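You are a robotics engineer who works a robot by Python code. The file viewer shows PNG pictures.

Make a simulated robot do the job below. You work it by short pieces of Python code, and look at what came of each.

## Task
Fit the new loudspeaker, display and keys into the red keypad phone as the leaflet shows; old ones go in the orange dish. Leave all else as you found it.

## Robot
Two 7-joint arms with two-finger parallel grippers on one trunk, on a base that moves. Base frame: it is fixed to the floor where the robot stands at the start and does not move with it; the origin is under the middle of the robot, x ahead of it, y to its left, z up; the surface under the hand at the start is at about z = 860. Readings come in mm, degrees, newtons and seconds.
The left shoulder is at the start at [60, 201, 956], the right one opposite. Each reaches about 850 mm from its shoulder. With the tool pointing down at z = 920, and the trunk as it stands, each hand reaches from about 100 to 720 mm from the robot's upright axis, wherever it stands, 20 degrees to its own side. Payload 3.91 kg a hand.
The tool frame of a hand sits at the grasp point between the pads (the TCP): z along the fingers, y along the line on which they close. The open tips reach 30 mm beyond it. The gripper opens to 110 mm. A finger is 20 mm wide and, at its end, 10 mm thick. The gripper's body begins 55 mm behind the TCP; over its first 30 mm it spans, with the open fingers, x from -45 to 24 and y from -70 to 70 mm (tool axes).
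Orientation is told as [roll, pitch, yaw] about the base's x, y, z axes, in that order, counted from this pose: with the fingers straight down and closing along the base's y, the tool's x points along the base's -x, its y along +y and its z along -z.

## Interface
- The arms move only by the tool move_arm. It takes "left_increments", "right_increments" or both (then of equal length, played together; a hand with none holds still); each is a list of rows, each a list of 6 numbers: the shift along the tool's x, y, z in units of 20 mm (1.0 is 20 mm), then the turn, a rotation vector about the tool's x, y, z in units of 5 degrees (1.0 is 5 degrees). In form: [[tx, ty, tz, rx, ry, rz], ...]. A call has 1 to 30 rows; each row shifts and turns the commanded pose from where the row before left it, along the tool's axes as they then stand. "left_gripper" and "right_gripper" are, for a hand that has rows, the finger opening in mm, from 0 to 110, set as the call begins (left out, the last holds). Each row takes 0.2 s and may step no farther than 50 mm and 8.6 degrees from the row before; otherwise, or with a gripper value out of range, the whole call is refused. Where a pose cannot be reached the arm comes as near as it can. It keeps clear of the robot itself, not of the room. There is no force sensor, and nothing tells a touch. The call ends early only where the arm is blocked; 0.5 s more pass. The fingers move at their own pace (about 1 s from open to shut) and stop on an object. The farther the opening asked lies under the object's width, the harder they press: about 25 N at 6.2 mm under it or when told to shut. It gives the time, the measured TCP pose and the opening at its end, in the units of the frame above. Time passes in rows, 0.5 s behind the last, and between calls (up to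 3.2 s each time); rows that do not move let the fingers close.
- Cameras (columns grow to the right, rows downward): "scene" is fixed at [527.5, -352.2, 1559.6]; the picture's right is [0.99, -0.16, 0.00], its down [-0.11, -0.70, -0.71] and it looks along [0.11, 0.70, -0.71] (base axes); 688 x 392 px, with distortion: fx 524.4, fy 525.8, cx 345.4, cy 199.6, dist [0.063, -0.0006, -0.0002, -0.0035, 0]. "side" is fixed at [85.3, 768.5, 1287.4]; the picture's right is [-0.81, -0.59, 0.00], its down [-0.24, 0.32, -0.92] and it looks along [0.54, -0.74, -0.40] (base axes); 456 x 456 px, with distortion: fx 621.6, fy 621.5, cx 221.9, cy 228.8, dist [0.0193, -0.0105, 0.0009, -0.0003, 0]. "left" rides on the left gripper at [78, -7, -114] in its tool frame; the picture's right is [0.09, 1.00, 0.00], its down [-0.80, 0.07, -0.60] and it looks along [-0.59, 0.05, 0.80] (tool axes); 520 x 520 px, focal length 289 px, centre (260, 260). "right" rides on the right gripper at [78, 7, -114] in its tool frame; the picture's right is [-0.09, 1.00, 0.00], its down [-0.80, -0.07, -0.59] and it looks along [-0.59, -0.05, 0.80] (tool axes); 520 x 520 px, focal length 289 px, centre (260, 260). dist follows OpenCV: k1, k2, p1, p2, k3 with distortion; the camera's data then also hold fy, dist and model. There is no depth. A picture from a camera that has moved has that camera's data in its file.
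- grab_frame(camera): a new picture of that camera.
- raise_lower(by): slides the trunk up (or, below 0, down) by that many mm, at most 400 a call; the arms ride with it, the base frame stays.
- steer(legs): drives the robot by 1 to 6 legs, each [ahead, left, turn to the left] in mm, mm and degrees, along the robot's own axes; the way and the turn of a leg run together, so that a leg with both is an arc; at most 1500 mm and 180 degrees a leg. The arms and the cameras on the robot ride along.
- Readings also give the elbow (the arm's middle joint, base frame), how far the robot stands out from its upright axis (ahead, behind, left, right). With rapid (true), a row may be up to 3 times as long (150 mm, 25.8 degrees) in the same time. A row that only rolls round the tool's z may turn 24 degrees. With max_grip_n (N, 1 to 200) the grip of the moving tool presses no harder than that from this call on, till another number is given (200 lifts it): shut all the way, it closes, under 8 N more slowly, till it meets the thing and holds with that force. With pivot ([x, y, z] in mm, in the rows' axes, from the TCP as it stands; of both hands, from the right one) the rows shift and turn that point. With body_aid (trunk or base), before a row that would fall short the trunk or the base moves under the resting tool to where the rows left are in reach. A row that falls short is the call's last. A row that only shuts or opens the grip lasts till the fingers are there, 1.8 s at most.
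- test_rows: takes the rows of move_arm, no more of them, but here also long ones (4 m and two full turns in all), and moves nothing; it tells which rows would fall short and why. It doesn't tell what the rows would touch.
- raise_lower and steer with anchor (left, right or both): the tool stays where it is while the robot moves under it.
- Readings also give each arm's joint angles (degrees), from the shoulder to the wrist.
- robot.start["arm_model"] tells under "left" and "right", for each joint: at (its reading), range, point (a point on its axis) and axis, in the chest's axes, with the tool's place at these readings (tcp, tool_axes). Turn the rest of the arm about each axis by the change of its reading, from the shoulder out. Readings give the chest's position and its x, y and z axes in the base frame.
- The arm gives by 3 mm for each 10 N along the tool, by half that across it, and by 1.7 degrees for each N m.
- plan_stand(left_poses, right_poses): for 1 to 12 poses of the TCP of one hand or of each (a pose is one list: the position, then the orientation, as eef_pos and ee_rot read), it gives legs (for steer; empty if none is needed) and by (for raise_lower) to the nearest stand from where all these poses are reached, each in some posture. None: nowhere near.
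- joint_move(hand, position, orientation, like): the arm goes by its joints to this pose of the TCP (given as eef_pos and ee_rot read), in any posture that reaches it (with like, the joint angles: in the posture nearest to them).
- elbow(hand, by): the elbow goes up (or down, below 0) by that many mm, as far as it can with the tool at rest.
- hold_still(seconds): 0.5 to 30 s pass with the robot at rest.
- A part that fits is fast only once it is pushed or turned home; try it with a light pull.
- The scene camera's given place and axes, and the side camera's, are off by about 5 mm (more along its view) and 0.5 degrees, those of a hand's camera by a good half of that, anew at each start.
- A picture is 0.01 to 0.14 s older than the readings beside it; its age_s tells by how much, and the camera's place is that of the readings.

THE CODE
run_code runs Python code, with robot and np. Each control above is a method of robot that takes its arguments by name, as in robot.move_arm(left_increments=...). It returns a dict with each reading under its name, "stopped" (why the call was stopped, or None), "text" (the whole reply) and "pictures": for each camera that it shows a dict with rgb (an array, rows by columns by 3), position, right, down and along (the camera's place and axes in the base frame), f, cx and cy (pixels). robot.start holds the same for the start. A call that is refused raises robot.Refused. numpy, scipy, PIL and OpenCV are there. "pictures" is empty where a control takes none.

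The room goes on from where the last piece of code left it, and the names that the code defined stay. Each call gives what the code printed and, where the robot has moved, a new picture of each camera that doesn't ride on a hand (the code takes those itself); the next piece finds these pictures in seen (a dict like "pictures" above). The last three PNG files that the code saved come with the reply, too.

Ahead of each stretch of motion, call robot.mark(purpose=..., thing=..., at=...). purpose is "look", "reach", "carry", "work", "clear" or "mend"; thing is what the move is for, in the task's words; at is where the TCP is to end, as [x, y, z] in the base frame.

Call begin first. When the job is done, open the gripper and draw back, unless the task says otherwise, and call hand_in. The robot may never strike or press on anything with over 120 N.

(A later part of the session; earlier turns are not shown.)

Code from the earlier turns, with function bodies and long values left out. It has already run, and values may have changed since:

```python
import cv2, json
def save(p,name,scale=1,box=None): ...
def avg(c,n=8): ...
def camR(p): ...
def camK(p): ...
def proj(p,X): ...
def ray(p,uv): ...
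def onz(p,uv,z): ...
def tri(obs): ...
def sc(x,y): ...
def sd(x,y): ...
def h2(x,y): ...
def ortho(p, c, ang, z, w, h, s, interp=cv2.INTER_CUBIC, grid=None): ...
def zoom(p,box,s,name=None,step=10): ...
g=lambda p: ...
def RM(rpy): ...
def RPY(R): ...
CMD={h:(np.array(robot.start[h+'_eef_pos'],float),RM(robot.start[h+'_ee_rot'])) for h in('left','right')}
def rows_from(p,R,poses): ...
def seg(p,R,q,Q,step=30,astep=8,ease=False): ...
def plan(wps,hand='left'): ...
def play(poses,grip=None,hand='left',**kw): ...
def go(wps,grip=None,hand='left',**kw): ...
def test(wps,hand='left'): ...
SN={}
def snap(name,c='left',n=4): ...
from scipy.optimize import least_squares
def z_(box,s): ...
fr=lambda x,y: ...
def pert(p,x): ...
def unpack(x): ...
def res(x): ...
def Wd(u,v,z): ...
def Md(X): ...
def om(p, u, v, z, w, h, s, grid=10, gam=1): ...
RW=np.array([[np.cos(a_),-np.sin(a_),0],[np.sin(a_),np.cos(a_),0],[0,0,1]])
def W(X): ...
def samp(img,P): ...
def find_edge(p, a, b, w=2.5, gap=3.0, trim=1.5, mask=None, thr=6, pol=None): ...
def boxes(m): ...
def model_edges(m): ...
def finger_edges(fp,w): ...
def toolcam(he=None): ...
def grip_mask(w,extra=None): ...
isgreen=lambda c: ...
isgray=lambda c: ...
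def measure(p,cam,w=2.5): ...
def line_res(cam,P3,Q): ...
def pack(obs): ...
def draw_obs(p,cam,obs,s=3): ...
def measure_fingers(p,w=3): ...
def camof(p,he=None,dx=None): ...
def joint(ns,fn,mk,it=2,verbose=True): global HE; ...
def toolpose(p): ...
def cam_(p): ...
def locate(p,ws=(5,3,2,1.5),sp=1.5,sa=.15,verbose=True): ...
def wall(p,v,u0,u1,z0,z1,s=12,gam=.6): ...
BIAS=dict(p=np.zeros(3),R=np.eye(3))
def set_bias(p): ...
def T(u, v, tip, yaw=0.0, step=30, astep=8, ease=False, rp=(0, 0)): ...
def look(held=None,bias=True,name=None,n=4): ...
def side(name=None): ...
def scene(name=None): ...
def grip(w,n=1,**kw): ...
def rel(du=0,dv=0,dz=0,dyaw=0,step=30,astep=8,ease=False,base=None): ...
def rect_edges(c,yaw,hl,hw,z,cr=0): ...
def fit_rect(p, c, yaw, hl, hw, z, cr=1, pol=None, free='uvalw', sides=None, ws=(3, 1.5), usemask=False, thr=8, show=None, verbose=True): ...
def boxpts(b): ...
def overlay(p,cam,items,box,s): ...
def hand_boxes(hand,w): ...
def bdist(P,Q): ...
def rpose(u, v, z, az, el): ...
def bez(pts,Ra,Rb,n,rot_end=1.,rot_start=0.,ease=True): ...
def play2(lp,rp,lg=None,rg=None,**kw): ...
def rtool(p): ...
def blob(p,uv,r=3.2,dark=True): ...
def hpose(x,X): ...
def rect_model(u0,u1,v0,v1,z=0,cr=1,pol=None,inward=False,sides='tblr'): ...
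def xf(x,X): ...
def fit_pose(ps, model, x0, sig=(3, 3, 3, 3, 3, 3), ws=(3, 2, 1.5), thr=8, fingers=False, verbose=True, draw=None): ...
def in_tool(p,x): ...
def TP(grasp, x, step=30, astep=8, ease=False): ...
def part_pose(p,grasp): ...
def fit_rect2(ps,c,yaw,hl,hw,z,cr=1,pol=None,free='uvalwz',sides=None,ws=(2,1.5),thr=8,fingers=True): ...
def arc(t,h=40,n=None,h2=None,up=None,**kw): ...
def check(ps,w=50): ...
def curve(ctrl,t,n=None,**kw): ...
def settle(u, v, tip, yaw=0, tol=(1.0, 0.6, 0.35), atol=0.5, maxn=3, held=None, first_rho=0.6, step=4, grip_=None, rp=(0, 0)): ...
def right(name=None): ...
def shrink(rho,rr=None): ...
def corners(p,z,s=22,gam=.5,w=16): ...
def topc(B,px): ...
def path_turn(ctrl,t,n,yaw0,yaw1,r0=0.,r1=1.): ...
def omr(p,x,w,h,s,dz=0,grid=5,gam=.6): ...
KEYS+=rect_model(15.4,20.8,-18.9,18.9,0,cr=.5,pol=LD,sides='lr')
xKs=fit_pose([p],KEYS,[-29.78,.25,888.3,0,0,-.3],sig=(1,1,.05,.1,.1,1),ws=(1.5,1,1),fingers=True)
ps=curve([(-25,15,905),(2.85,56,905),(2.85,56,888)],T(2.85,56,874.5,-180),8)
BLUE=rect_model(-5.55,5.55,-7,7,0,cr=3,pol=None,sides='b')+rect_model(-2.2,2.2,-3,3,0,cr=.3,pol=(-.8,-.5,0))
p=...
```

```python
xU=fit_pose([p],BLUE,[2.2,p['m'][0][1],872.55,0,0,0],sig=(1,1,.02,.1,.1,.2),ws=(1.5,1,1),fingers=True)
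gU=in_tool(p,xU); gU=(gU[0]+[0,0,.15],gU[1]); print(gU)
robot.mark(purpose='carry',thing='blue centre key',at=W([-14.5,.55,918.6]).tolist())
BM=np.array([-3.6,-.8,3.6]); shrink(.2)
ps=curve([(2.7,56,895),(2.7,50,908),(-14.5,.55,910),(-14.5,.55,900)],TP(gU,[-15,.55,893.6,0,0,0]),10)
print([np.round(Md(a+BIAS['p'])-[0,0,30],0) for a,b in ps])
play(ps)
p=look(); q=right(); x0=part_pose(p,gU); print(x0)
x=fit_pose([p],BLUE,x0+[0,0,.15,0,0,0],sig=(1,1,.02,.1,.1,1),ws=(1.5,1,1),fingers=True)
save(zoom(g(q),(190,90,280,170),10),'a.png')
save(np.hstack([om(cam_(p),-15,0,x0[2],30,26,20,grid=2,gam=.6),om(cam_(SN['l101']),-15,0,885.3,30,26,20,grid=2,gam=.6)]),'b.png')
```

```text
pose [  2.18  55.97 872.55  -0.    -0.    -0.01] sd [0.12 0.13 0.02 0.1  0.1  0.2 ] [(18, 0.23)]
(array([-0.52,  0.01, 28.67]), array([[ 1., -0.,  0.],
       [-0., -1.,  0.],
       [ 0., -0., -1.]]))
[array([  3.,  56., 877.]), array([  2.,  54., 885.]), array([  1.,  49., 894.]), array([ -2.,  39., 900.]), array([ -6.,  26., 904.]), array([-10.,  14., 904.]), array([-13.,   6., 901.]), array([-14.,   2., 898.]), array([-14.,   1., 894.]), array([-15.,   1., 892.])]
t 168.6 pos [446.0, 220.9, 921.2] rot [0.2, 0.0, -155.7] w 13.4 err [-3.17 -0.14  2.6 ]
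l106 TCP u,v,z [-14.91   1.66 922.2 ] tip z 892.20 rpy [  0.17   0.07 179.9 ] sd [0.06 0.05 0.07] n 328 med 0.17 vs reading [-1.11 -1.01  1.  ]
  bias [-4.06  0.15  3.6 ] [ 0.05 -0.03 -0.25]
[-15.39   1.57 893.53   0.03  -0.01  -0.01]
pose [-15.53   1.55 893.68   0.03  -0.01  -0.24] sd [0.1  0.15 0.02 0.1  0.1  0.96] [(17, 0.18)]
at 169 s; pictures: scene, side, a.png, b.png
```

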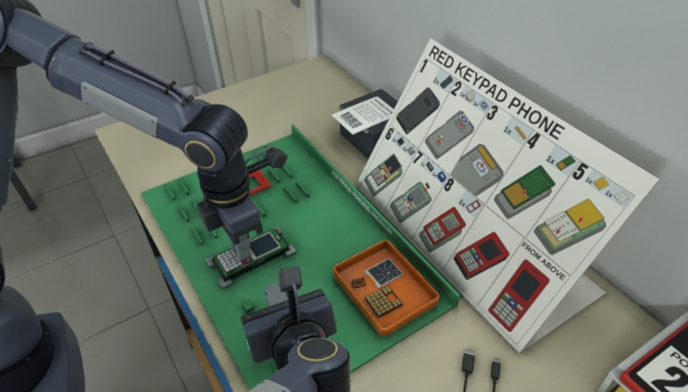

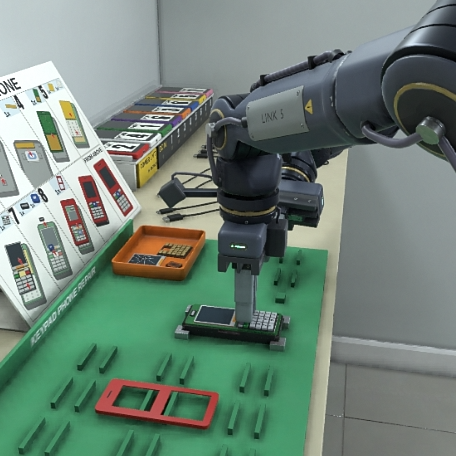

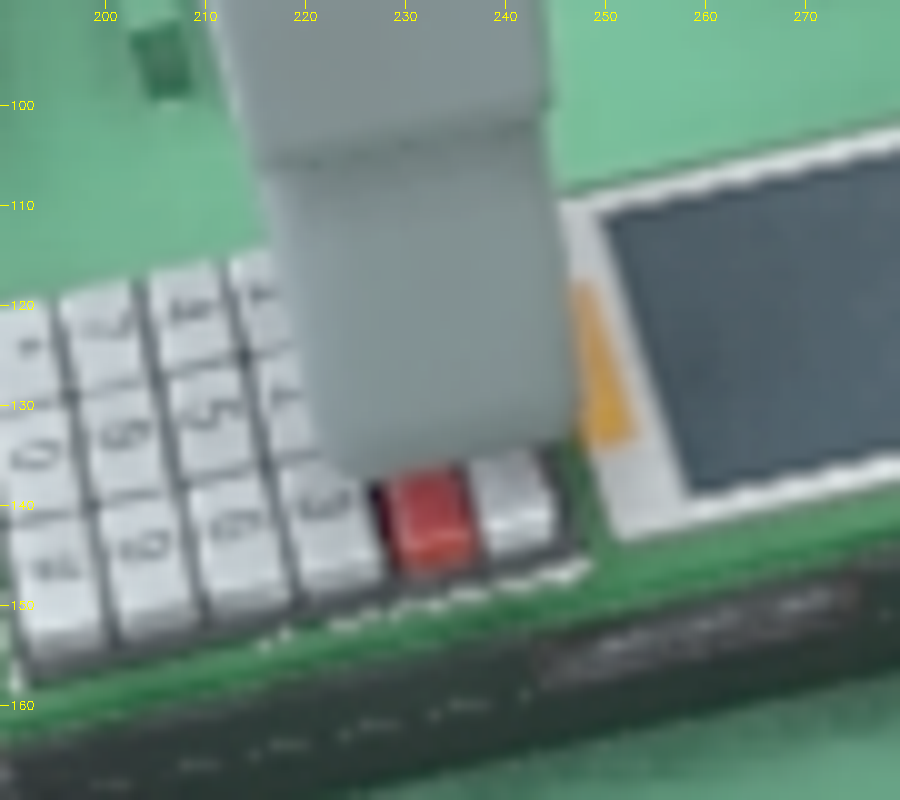

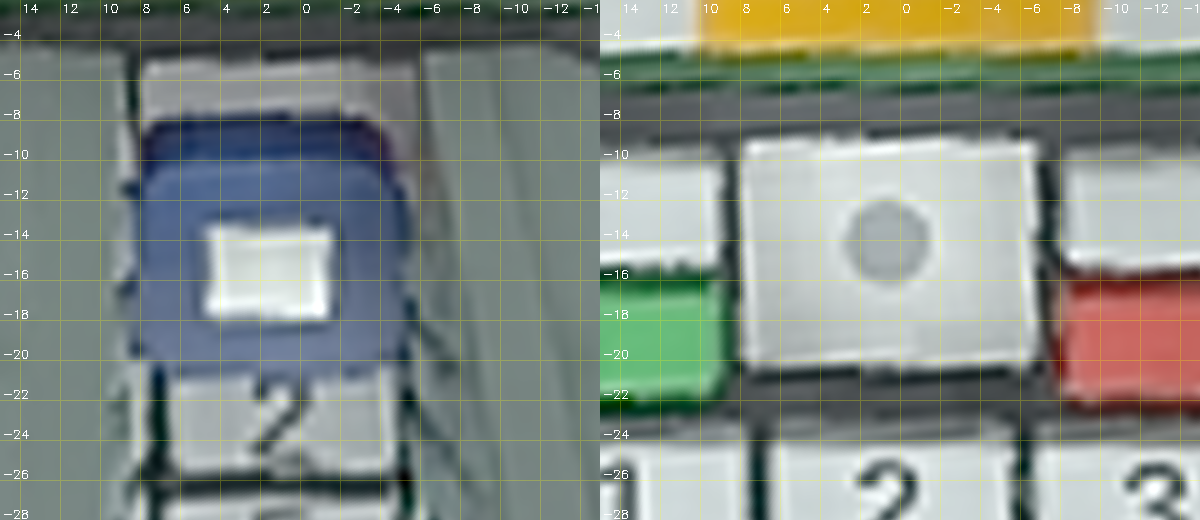

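```python
gU=(gU[0]+[-.07,0,0],gU[1])
shrink(.8)
go([TP(gU,[-14.85,.6,892.6,0,0,-.15],step=2),TP(gU,[-14.85,.6,890.0,0,0,-.15],step=1.5)])
p=look(); q=right(); x0=part_pose(p,gU); print(x0)
x=fit_pose([p],BLUE,x0+[0,0,.15,0,0,0],sig=(1,1,.02,.1,.1,1),ws=(1.5,1,1),fingers=True)
save(zoom(g(q),(190,90,280,170),10),'a.png')
save(np.hstack([om(cam_(p),-15,0,x0[2],30,26,20,grid=2,gam=.6),om(cam_(p),-15,0,885.3,30,26,20,grid=2,gam=.6)]),'b.png')
```

```text
t 169.5 pos [446.4, 218.4, 917.3] rot [0.2, 0.0, -155.7] w 13.4 err [-3.56 -2.14  2.23]
l107 TCP u,v,z [-14.45   0.24 919.31] tip z 889.31 rpy [  0.17   0.1  179.9 ] sd [0.06 0.04 0.07] n 324 med 0.17 vs reading [0.01 0.01 2.01]
  bias [-4.12 -0.5   4.25] [ 0.07 -0.06 -0.1 ]
[-14.98   0.15 890.64   0.02  -0.03  -0.01]
pose [-15.03   0.2  890.79   0.02  -0.03  -0.3 ] sd [0.12 0.13 0.02 0.1  0.1  0.97] [(15, 0.23)]
at 170 s; pictures: scene, side, a.png, b.png
```

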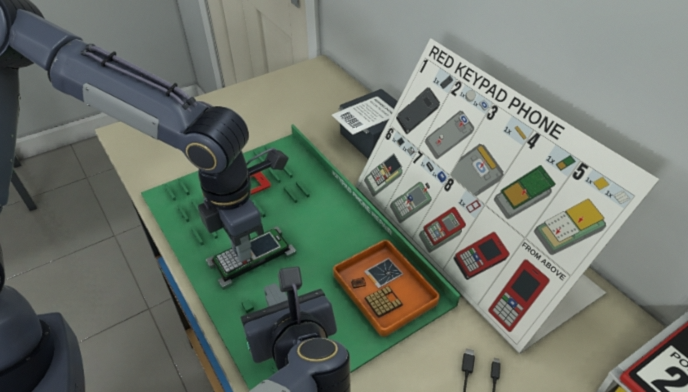

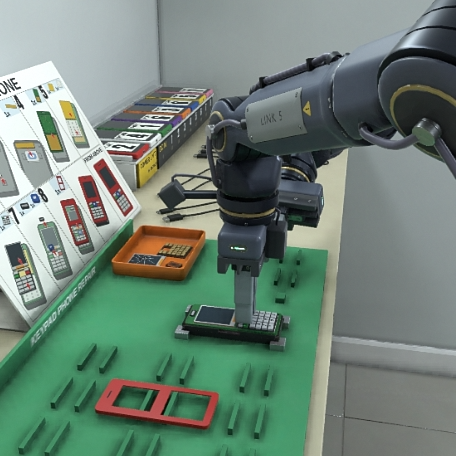

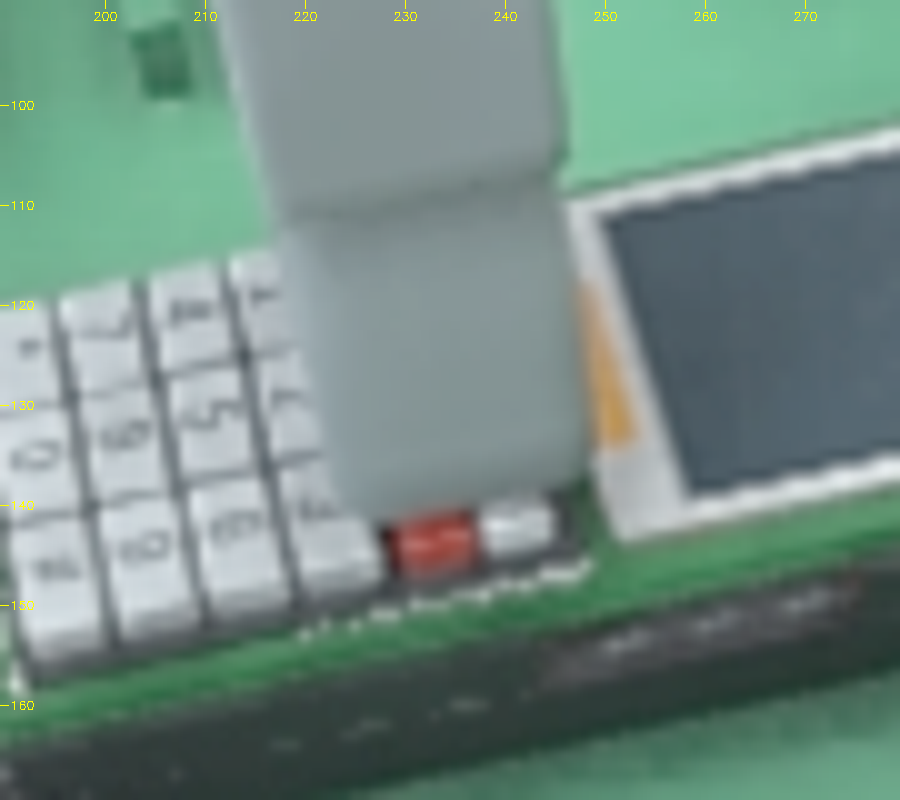

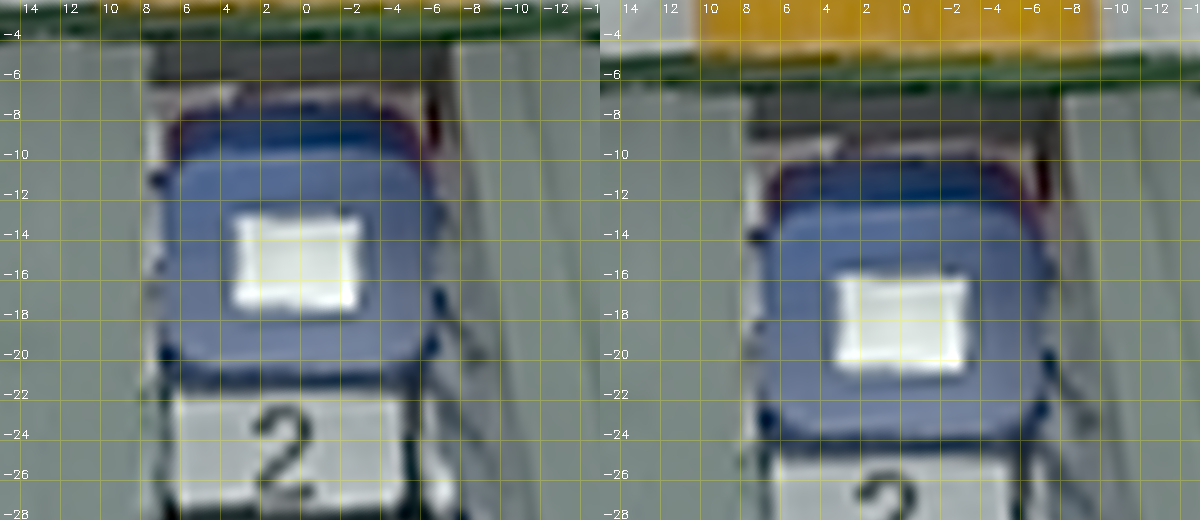

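```python
shrink(.9)
go([TP(gU,[-14.85,.6,889.8,0,0,-.15],step=2)])
p=look(); q=right(); x0=part_pose(p,gU); print(x0)
x=fit_pose([p],BLUE,x0+[0,0,.15,0,0,0],sig=(1,1,.02,.1,.1,1),ws=(1.5,1,1),fingers=True)
save(zoom(g(q),(190,90,280,170),10),'a.png')
save(np.hstack([om(cam_(p),-15,0,x0[2],30,26,20,grid=2,gam=.6),om(cam_(p),-15,0,885.3,30,26,20,grid=2,gam=.6)]),'b.png')
```

```text
t 169.8 pos [446.4, 218.5, 917.3] rot [0.2, 0.0, -155.8] w 13.4 err [-3.45 -2.53  3.01]
l108 TCP u,v,z [-14.46   0.22 919.25] tip z 889.25 rpy [  0.18   0.1  179.89] sd [0.06 0.04 0.07] n 321 med 0.17 vs reading [-0.05 -0.1   1.95]
  bias [-4.23 -1.01  4.97] [ 0.08 -0.08 -0.02]
[-15.     0.12 890.59   0.02  -0.04  -0.01]
pose [-15.05   0.16 890.74   0.02  -0.04  -0.28] sd [0.12 0.15 0.02 0.1  0.1  0.97] [(15, 0.25)]
at 170 s; pictures: scene, side, a.png, b.png
```

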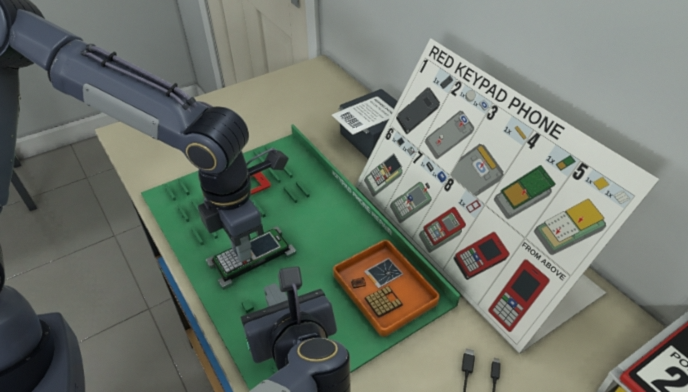

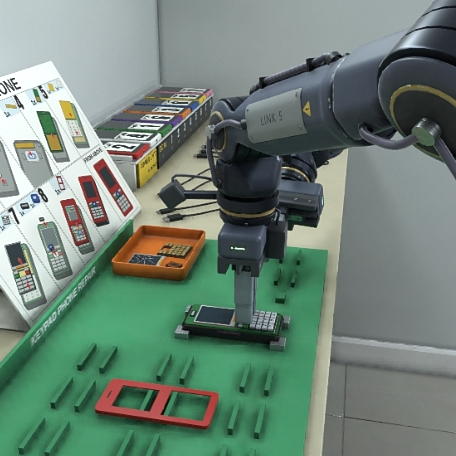

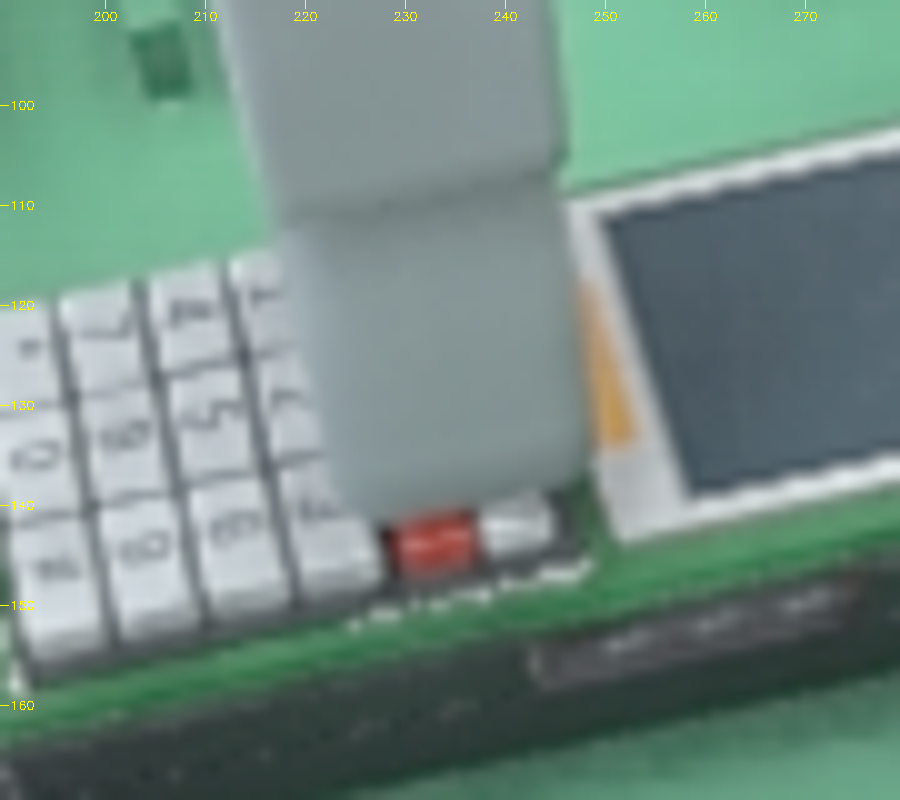

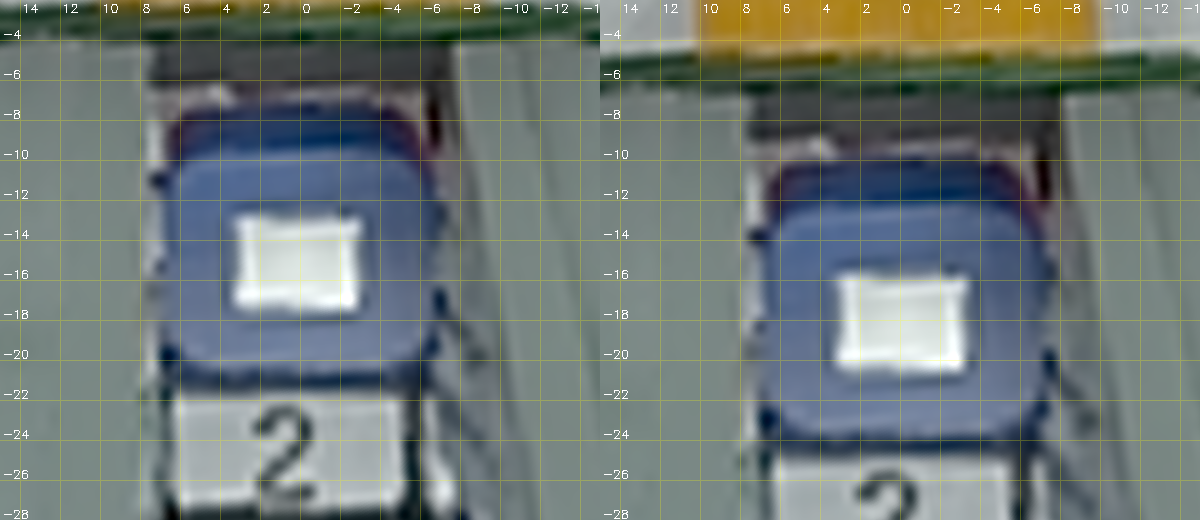

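```python
BIAS['p']=RW@np.array([-4.0,-.45,3.7])
go([TP(gU,[-15.0,.15,891.2,0,0,-.15],step=2),TP(gU,[-14.8,.65,891.0,0,0,-.15],step=2),TP(gU,[-14.8,.65,889.8,0,0,-.15],step=2)])
p=look(bias=False); q=right(); x0=part_pose(p,gU); print(x0, RW.T@(p['tool'][0]-CMD['left'][0]))
x=fit_pose([p],BLUE,x0+[0,0,.15,0,0,0],sig=(1,1,.02,.1,.1,1),ws=(1.5,1,1),fingers=True)
save(zoom(g(q),(190,90,280,170),10),'a.png')
save(np.hstack([om(cam_(p),-15,0,x0[2],30,26,20,grid=2,gam=.6),om(cam_(p),-15,0,885.3,30,26,20,grid=2,gam=.6)]),'b.png')
```

```text
t 170.7 pos [448.1, 219.2, 918.1] rot [0.2, -0.1, -156.2] w 13.4 err [-1.75 -1.8   3.33]
l109 TCP u,v,z [-13.71   0.08 919.24] tip z 889.24 rpy [  0.18   0.08 179.39] sd [0.06 0.04 0.07] n 324 med 0.17 vs reading [-1.13 -0.19  1.14]
[-14.26  -0.01 890.57   0.02  -0.01  -0.52] [-3.46 -1.12  4.47]
pose [-14.22   0.02 890.72   0.02  -0.02  -0.76] sd [0.1  0.15 0.02 0.1  0.1  0.94] [(18, 0.21)]
at 171 s; pictures: scene, side, a.png, b.png
```

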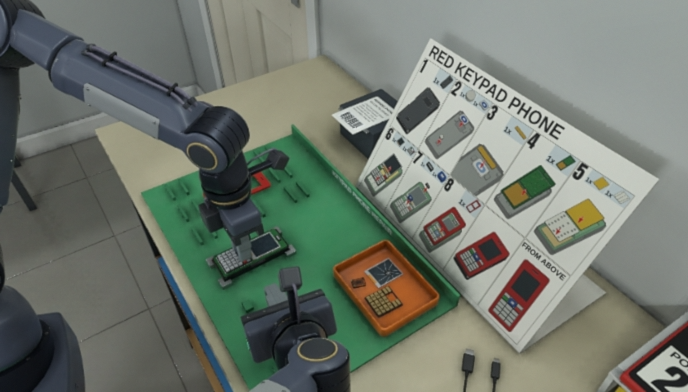

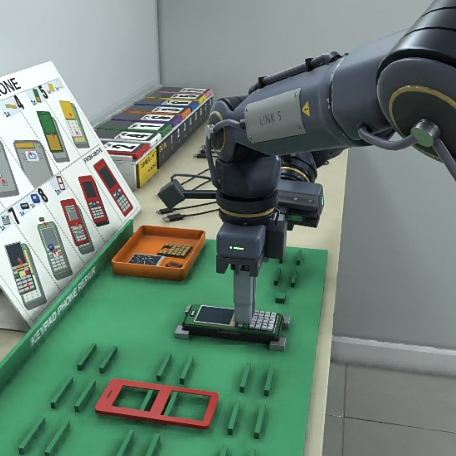

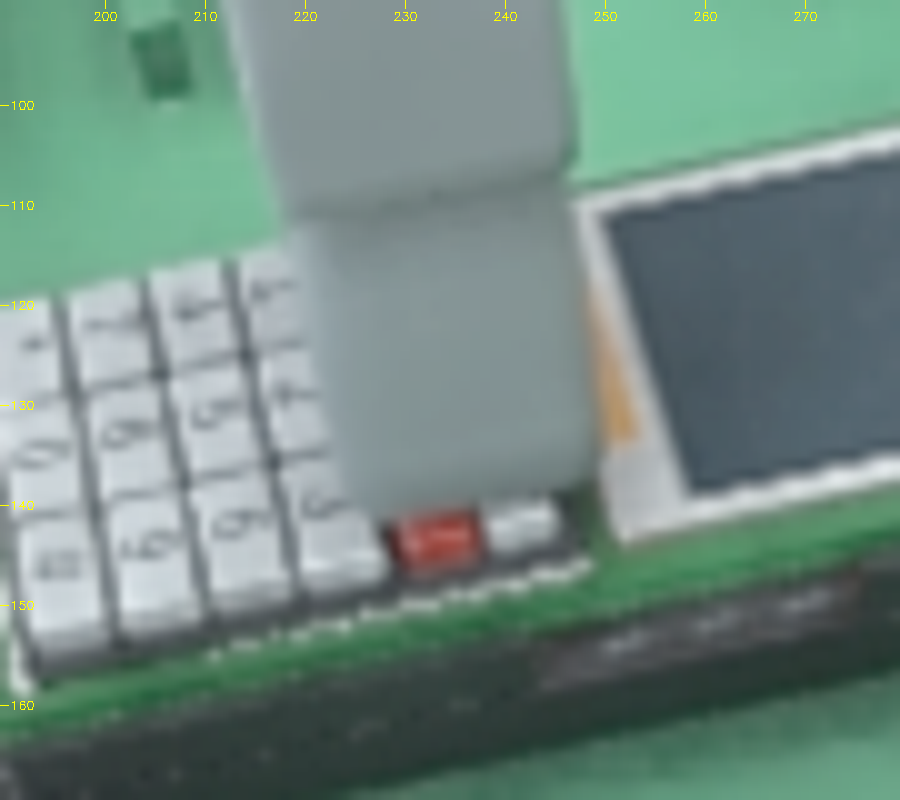

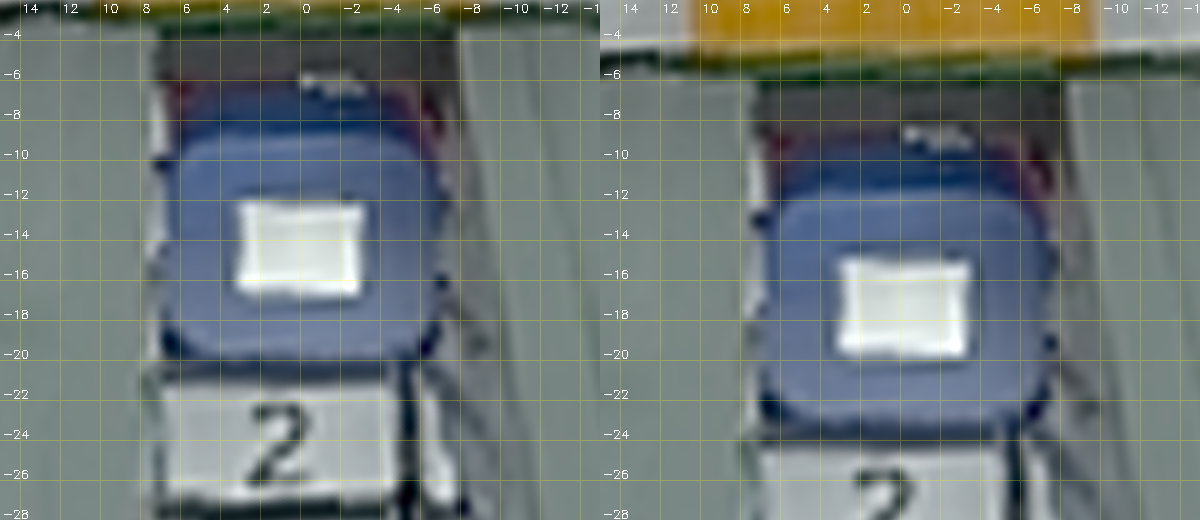

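```python
def shift_between(a,b,box):
    x0,y0,x1,y1=box; A_=a['f32'].mean(2); B_=b['f32'].mean(2)
    yy,xx=np.mgrid[y0:y1,x0:x1]
    def rr(d):
        im=cv2.remap(B_,(xx+d[0]).astype(np.float32),(yy+d[1]).astype(np.float32),cv2.INTER_CUBIC); return (im*d[2]+d[3]-A_[y0:y1,x0:x1]).ravel()
    return least_squares(rr,[0,0,1,0],diff_step=None,x_scale=[1,1,.1,10],jac=lambda d:np.array([(rr(d+e)-rr(d-e))/(2*e.sum()) for e in np.diag([.25,.25,.01,1])]).T).x[:2]
def ortho_f(p,x,w,h,s):
    c=cam_(p); uu,vv=np.meshgrid(h/2-np.arange(int(h*s))/s,w/2-np.arange(int(w*s))/s,indexing='ij')
    m=proj(c,W(xf(np.array(x,float),np.dstack([uu,vv,0*uu]).reshape(-1,3)))).reshape(*uu.shape,2).astype(np.float32)
    return cv2.remap(p['f32'],m[...,0],m[...,1],cv2.INTER_CUBIC)
for k in ['r_106','r_107','r_108','r_109']:
    print(k,[shift_between(SN['r_106'],SN[k],b) for b in[(190,120,215,135),(194,140,220,158),(255,112,290,130)]])
for k in ['r_106','r_109']: fit_pose([SN[k]],KEYS[5:20],xKs,sig=(1,1,.02,.1,.1,1),ws=(1,1))
x=xKs.copy(); 
save(np.vstack([np.hstack([omr(SN[k],[*xKs[:2],z,0,0,xKs[5]],46,50,8) for k in['l101','r_106','r_109']]) for z in(888.3,889.1)]),'a.png')
save(np.hstack([om(cam_(SN[k]),-28,0,888.4,24,50,16,grid=2,gam=.6) for k in['l101','l107','l109']]),'b.png')
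```

```text
r_106 [array([0., 0.]), array([0., 0.]), array([0., 0.])]
r_107 [array([-0.02,  0.11]), array([-0.02,  0.14]), array([-0.05,  0.01])]
r_108 [array([-0.01,  0.13]), array([-0.02,  0.17]), array([-0.05,  0.  ])]
r_109 [array([ 0.39, -0.25]), array([ 0.37, -0.14]), array([ 0.06, -0.01])]
pose [-29.45   0.53 888.29   0.03  -0.04  -0.16] sd [0.07 0.21 0.02 0.1  0.1  0.34] [(41, 0.14)]
pose [-29.01   0.65 888.29   0.03  -0.04  -0.06] sd [0.07 0.21 0.02 0.1  0.1  0.34] [(41, 0.15)]
at 171 s; pictures: a.png, b.png
```

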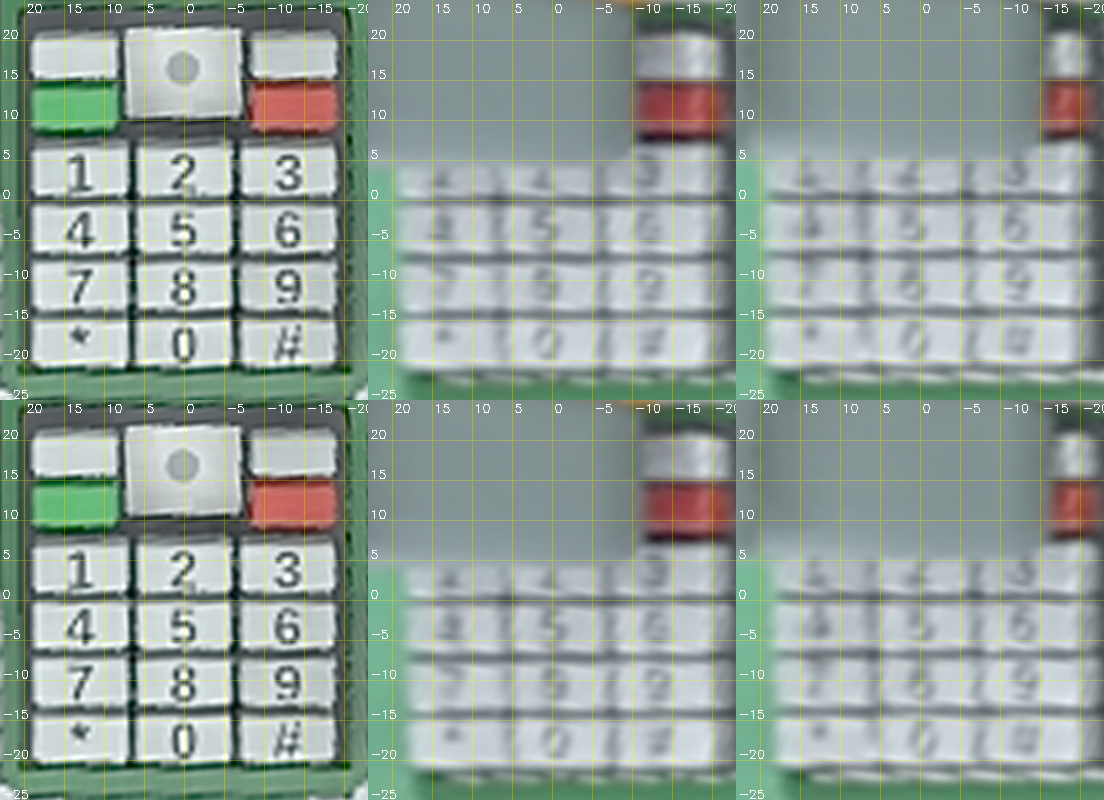

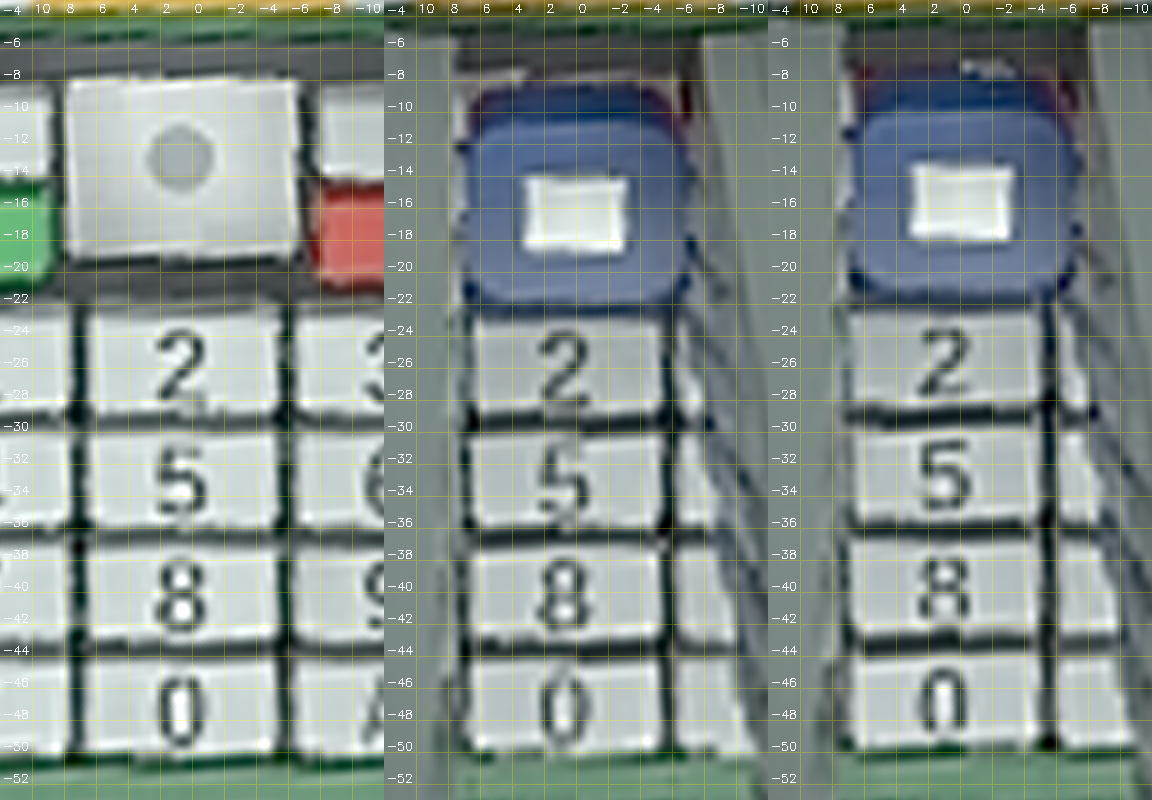

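```python
robot.mark(purpose='mend',thing='new keys',at=W([-14.5,0,919.2]).tolist())
go([rel(-.85,0,0)])
p=look(bias=False); q=right(); x0=part_pose(p,gU); print(x0, RW.T@(p['tool'][0]-CMD['left'][0]))
def keys_now(p,q):
    d=shift_between(SN['r_106'],q,(190,120,220,158)); c=cam_(q); a=proj(c,W([-38,0,888.3])); print('keys shift by right cam',Md(onz(c,a+d,888.3))-[-38,0,888.3])
    A_=ortho_f(SN['l101'],[-37,.7,888.3,0,0,0],16,28,8); B_=ortho_f(p,[-37,.7,888.3,0,0,0],16,28,8)
    d=shift_between({'f32':A_},{'f32':B_},(22,16,106,208)); print('keys shift by left cam',-d[::-1]/8,'-> centre',xKs[:2]-d[::-1]/8); return xKs[:2]-d[::-1]/8
keys_now(SN['l107'],SN['r_107']);keys_now(SN['l109'],SN['r_109']);kc=keys_now(p,q)
print('dome/display',shift_between(SN['r_106'],q,(255,112,290,130)))
```

```text
t 170.9 pos [448.1, 219.2, 918.0] rot [0.1, -0.1, -156.3] w 13.4 err [-0.97 -1.45  3.23]
l110 TCP u,v,z [-13.71   0.06 919.18] tip z 889.18 rpy [  0.15   0.09 179.38] sd [0.06 0.04 0.07] n 325 med 0.17 vs reading [-1.14 -0.2   1.18]
[-14.25  -0.01 890.51   0.05  -0.03  -0.52] [-2.61 -1.14  4.41]
keys shift by right cam [-0.02 -0.12  0.  ]
keys shift by left cam [-0.02  0.09] -> centre [-29.45   0.67]
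keys shift by right cam [0.35 0.12 0.  ]
keys shift by left cam [0.37 0.3 ] -> centre [-29.06   0.89]
keys shift by right cam [0.37 0.09 0.  ]
keys shift by left cam [0.39 0.3 ] -> centre [-29.04   0.89]
dome/display [0.05 0.  ]
at 171 s; pictures: scene, side
```

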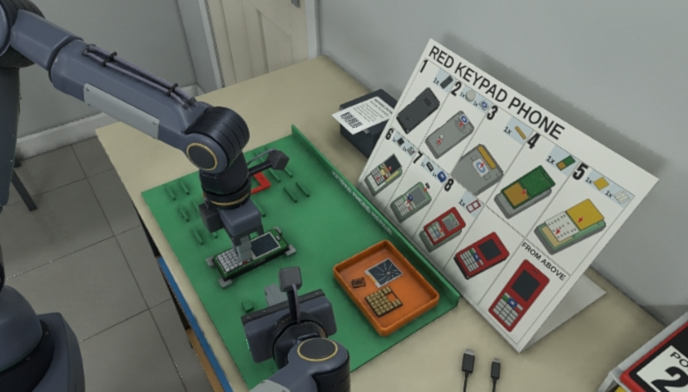

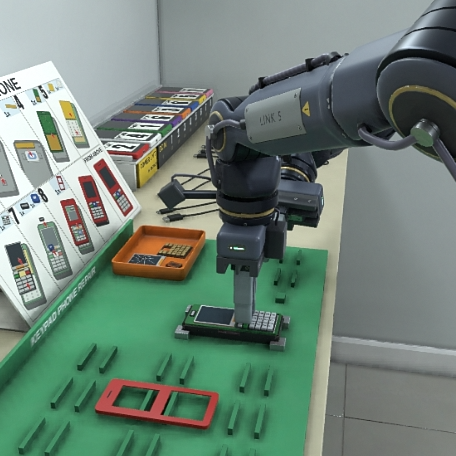

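```python
go([rel(-.65,-.15,.2)])
p=look(bias=False); q=right(); x0=part_pose(p,gU); print(x0, RW.T@(p['tool'][0]-CMD['left'][0]))
kc=keys_now(p,q)
print('display',shift_between(SN['r_106'],q,(255,112,290,130)))
save(zoom(g(q),(180,100,270,170),10),'a.png')
save(np.hstack([om(cam_(p),-15,0,x0[2],30,26,20,grid=2,gam=.6),om(cam_(p),-15,0,885.6,30,26,20,grid=2,gam=.6)]),'b.png')
```

```text
t 171.4 pos [446.6, 218.2, 918.7] rot [0.2, -0.2, -156.3] w 13.4 err [-1.94 -2.05  3.73]
l111 TCP u,v,z [-15.08   0.29 919.27] tip z 889.27 rpy [  0.18   0.04 179.36] sd [0.06 0.04 0.07] n 321 med 0.17 vs reading [-0.73  0.33  0.57]
[-15.65   0.21 890.6    0.02   0.03  -0.54] [-3.33 -0.76  4.3 ]
keys shift by right cam [-0.16  0.23  0.  ]
keys shift by left cam [-0.13  0.39] -> centre [-29.56   0.98]
display [-0.02 -0.03]
at 171 s; pictures: scene, side, a.png, b.png
```

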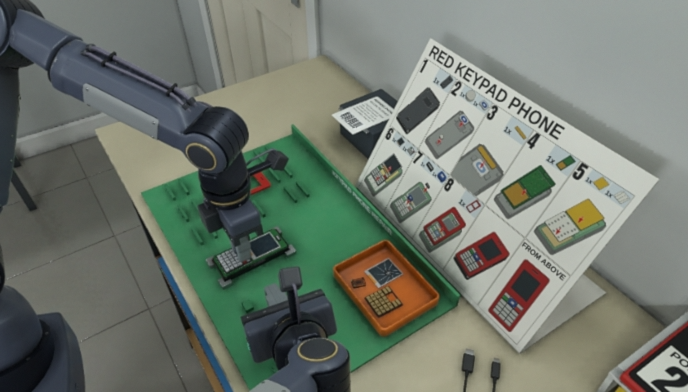

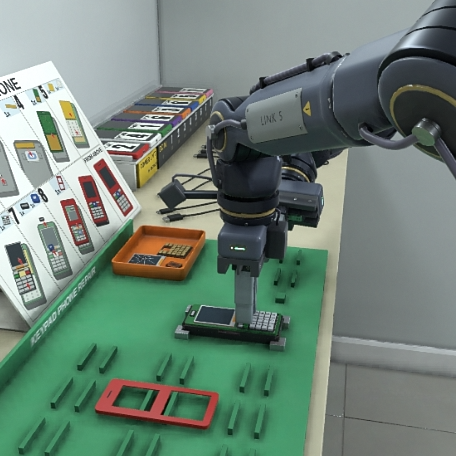

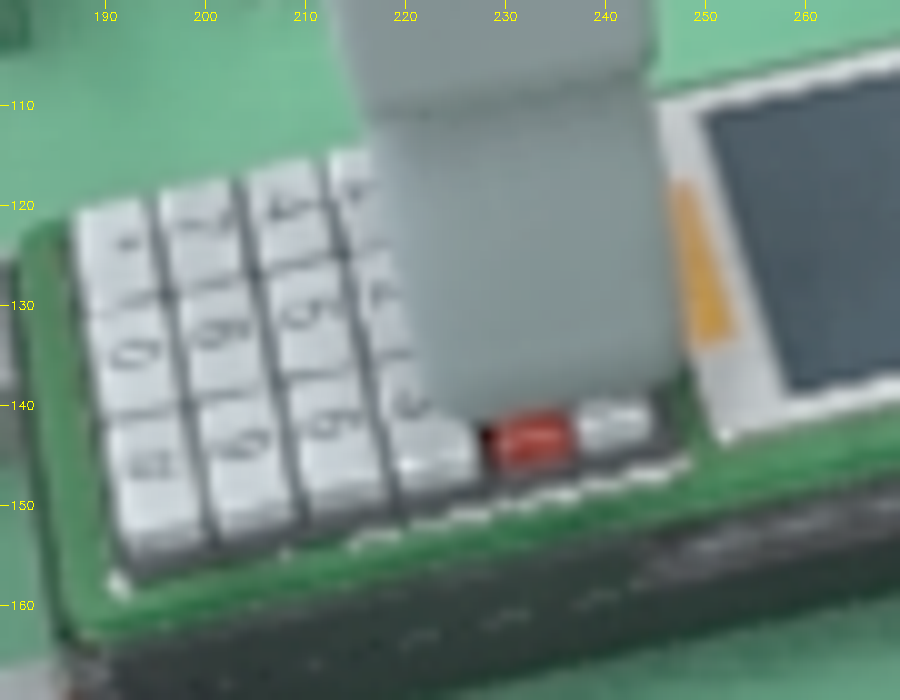

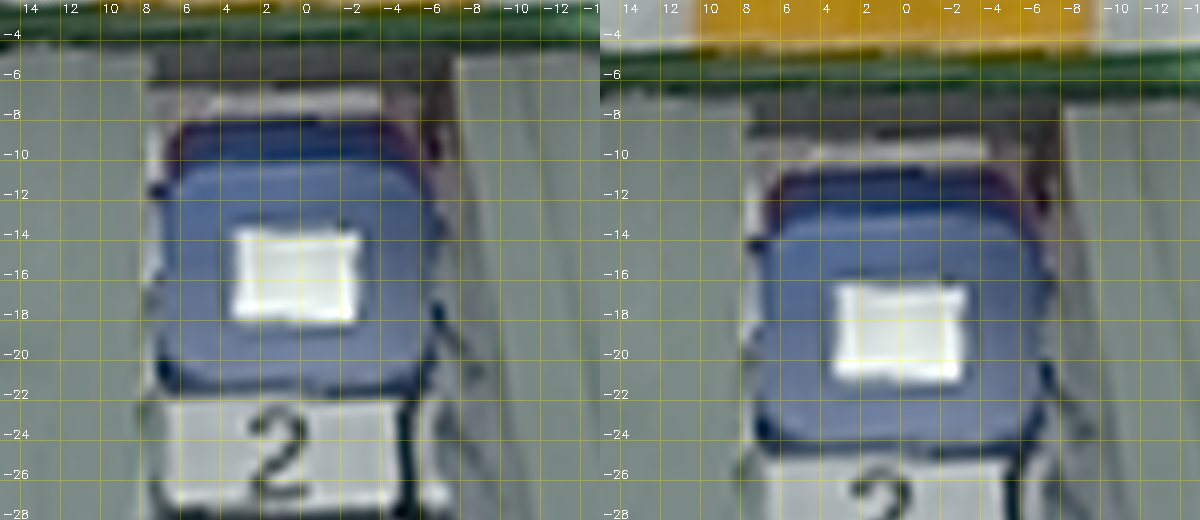

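```python
robot.mark(purpose='carry',thing='blue centre key',at=W([-14.45,.95,918.5]).tolist())
set_bias(p); BIAS['p']=RW@np.array([-3.45,-.75,3.85])
go([rel(0,0,1.4),TP(gU,[-15.0,.9,891.5,0,0,-.15],step=2)])
p=look(); q=right(); x0=part_pose(p,gU); print(x0)
kc=keys_now(p,q)
save(np.hstack([om(cam_(p),-15,0,x0[2],30,26,20,grid=2,gam=.6),om(cam_(p),-15,0,885.6,30,26,20,grid=2,gam=.6)]),'b.png')
```

```text
bias [-3.33 -0.76  4.3 ] [ 0.1  -0.05 -0.41]
t 172.1 pos [446.5, 217.8, 917.8] rot [0.2, -0.1, -155.9] w 13.4 err [-2.44 -3.4   1.48]
l112 TCP u,v,z [-15.06   0.71 920.14] tip z 890.14 rpy [  0.17  -0.04 179.87] sd [0.06 0.05 0.07] n 325 med 0.18 vs reading [-0.45  1.07  2.34]
  bias [-4.06 -1.05  3.82] [ 0.12  0.06 -0.3 ]
[-15.66   0.62 891.47   0.03   0.1   -0.04]
keys shift by right cam [-0.13  0.23  0.  ]
keys shift by left cam [-0.17  0.34] -> centre [-29.6    0.93]
at 172 s; pictures: scene, side, b.png
```

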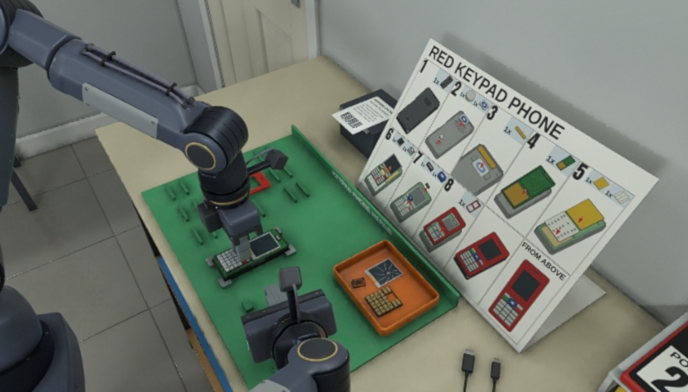

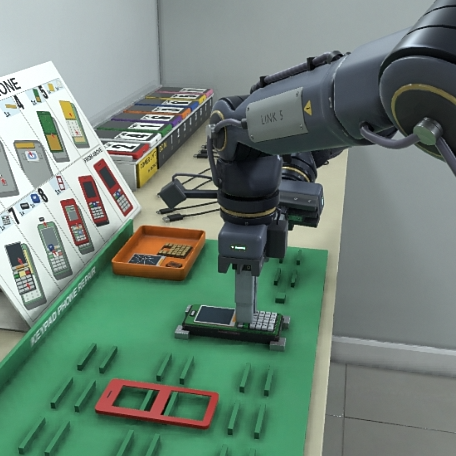

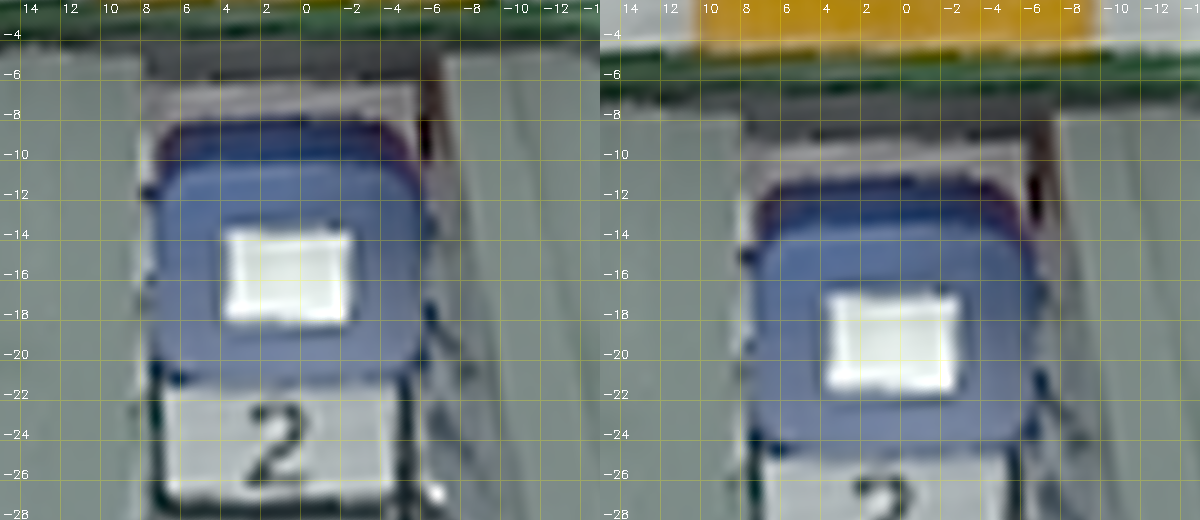

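```python
shrink(.9)
go([TP(gU,[-14.85,.9,891.2,0,0,-.15],step=2),TP(gU,[-14.85,.9,889.85,0,0,-.15],step=2)])
p=look(bias=False); q=right(); x0=part_pose(p,gU); print(x0, RW.T@(p['tool'][0]-CMD['left'][0]))
kc=keys_now(p,q)
save(np.hstack([om(cam_(p),-15,0,x0[2],30,26,20,grid=2,gam=.6),om(cam_(p),-15,0,885.6,30,26,20,grid=2,gam=.6)]),'b.png')
```

```text
t 172.9 pos [447.0, 218.9, 917.7] rot [0.2, -0.1, -155.9] w 13.4 err [-2.48 -2.83  2.98]
l113 TCP u,v,z [-13.59   0.96 919.2 ] tip z 889.20 rpy [  0.19   0.03 179.86] sd [0.06 0.04 0.07] n 331 med 0.16 vs reading [0.11 0.52 1.5 ]
[-14.17   0.86 890.53   0.01   0.04  -0.04] [-3.31 -1.06  4.48]
keys shift by right cam [-0.19  0.31  0.  ]
keys shift by left cam [-0.2   0.55] -> centre [-29.63   1.14]
at 173 s; pictures: scene, side, b.png
```

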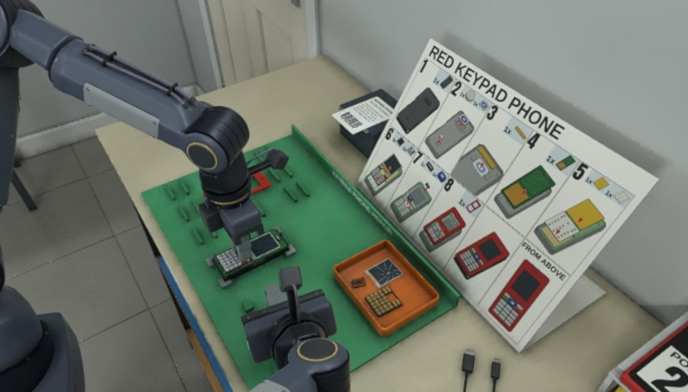

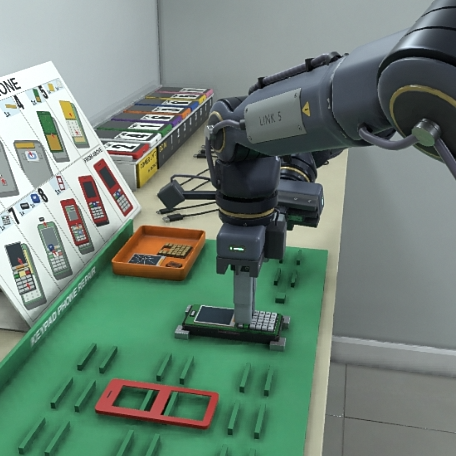

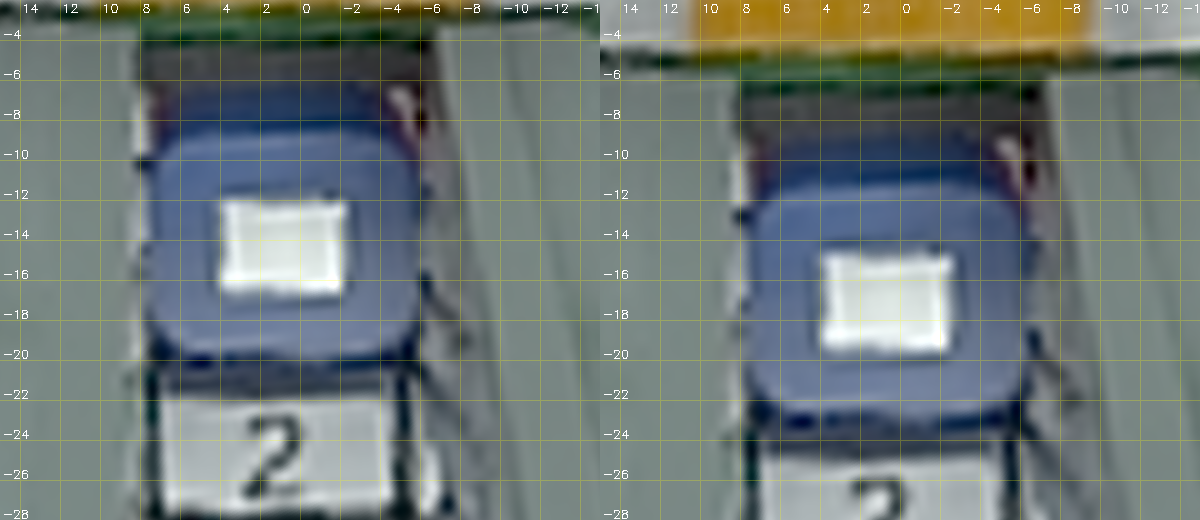

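```python
go([rel(-.9,-.1,0)])
p=look(bias=False); q=right(); x0=part_pose(p,gU); print(x0, RW.T@(p['tool'][0]-CMD['left'][0]))
kc=keys_now(p,q)
save(np.hstack([om(cam_(p),-15,0,x0[2],30,26,20,grid=2,gam=.6),om(cam_(p),-15,0,885.6,30,26,20,grid=2,gam=.6)]),'b.png')
```

```text
t 173.5 pos [446.5, 220.8, 918.3] rot [0.1, -0.1, -155.8] w 13.4 err [-2.2  -0.48  3.58]
l114 TCP u,v,z [-14.86   1.31 918.52] tip z 888.52 rpy [  0.16  -0.05 179.89] sd [0.06 0.04 0.07] n 326 med 0.17 vs reading [-1.47 -1.07  0.22]
[-15.47   1.23 889.85   0.04   0.11  -0.02] [-3.68 -0.61  3.8 ]
keys shift by right cam [-0.71  0.17  0.  ]
keys shift by left cam [-0.52  0.6 ] -> centre [-29.95   1.19]
at 174 s; pictures: scene, side, b.png
```

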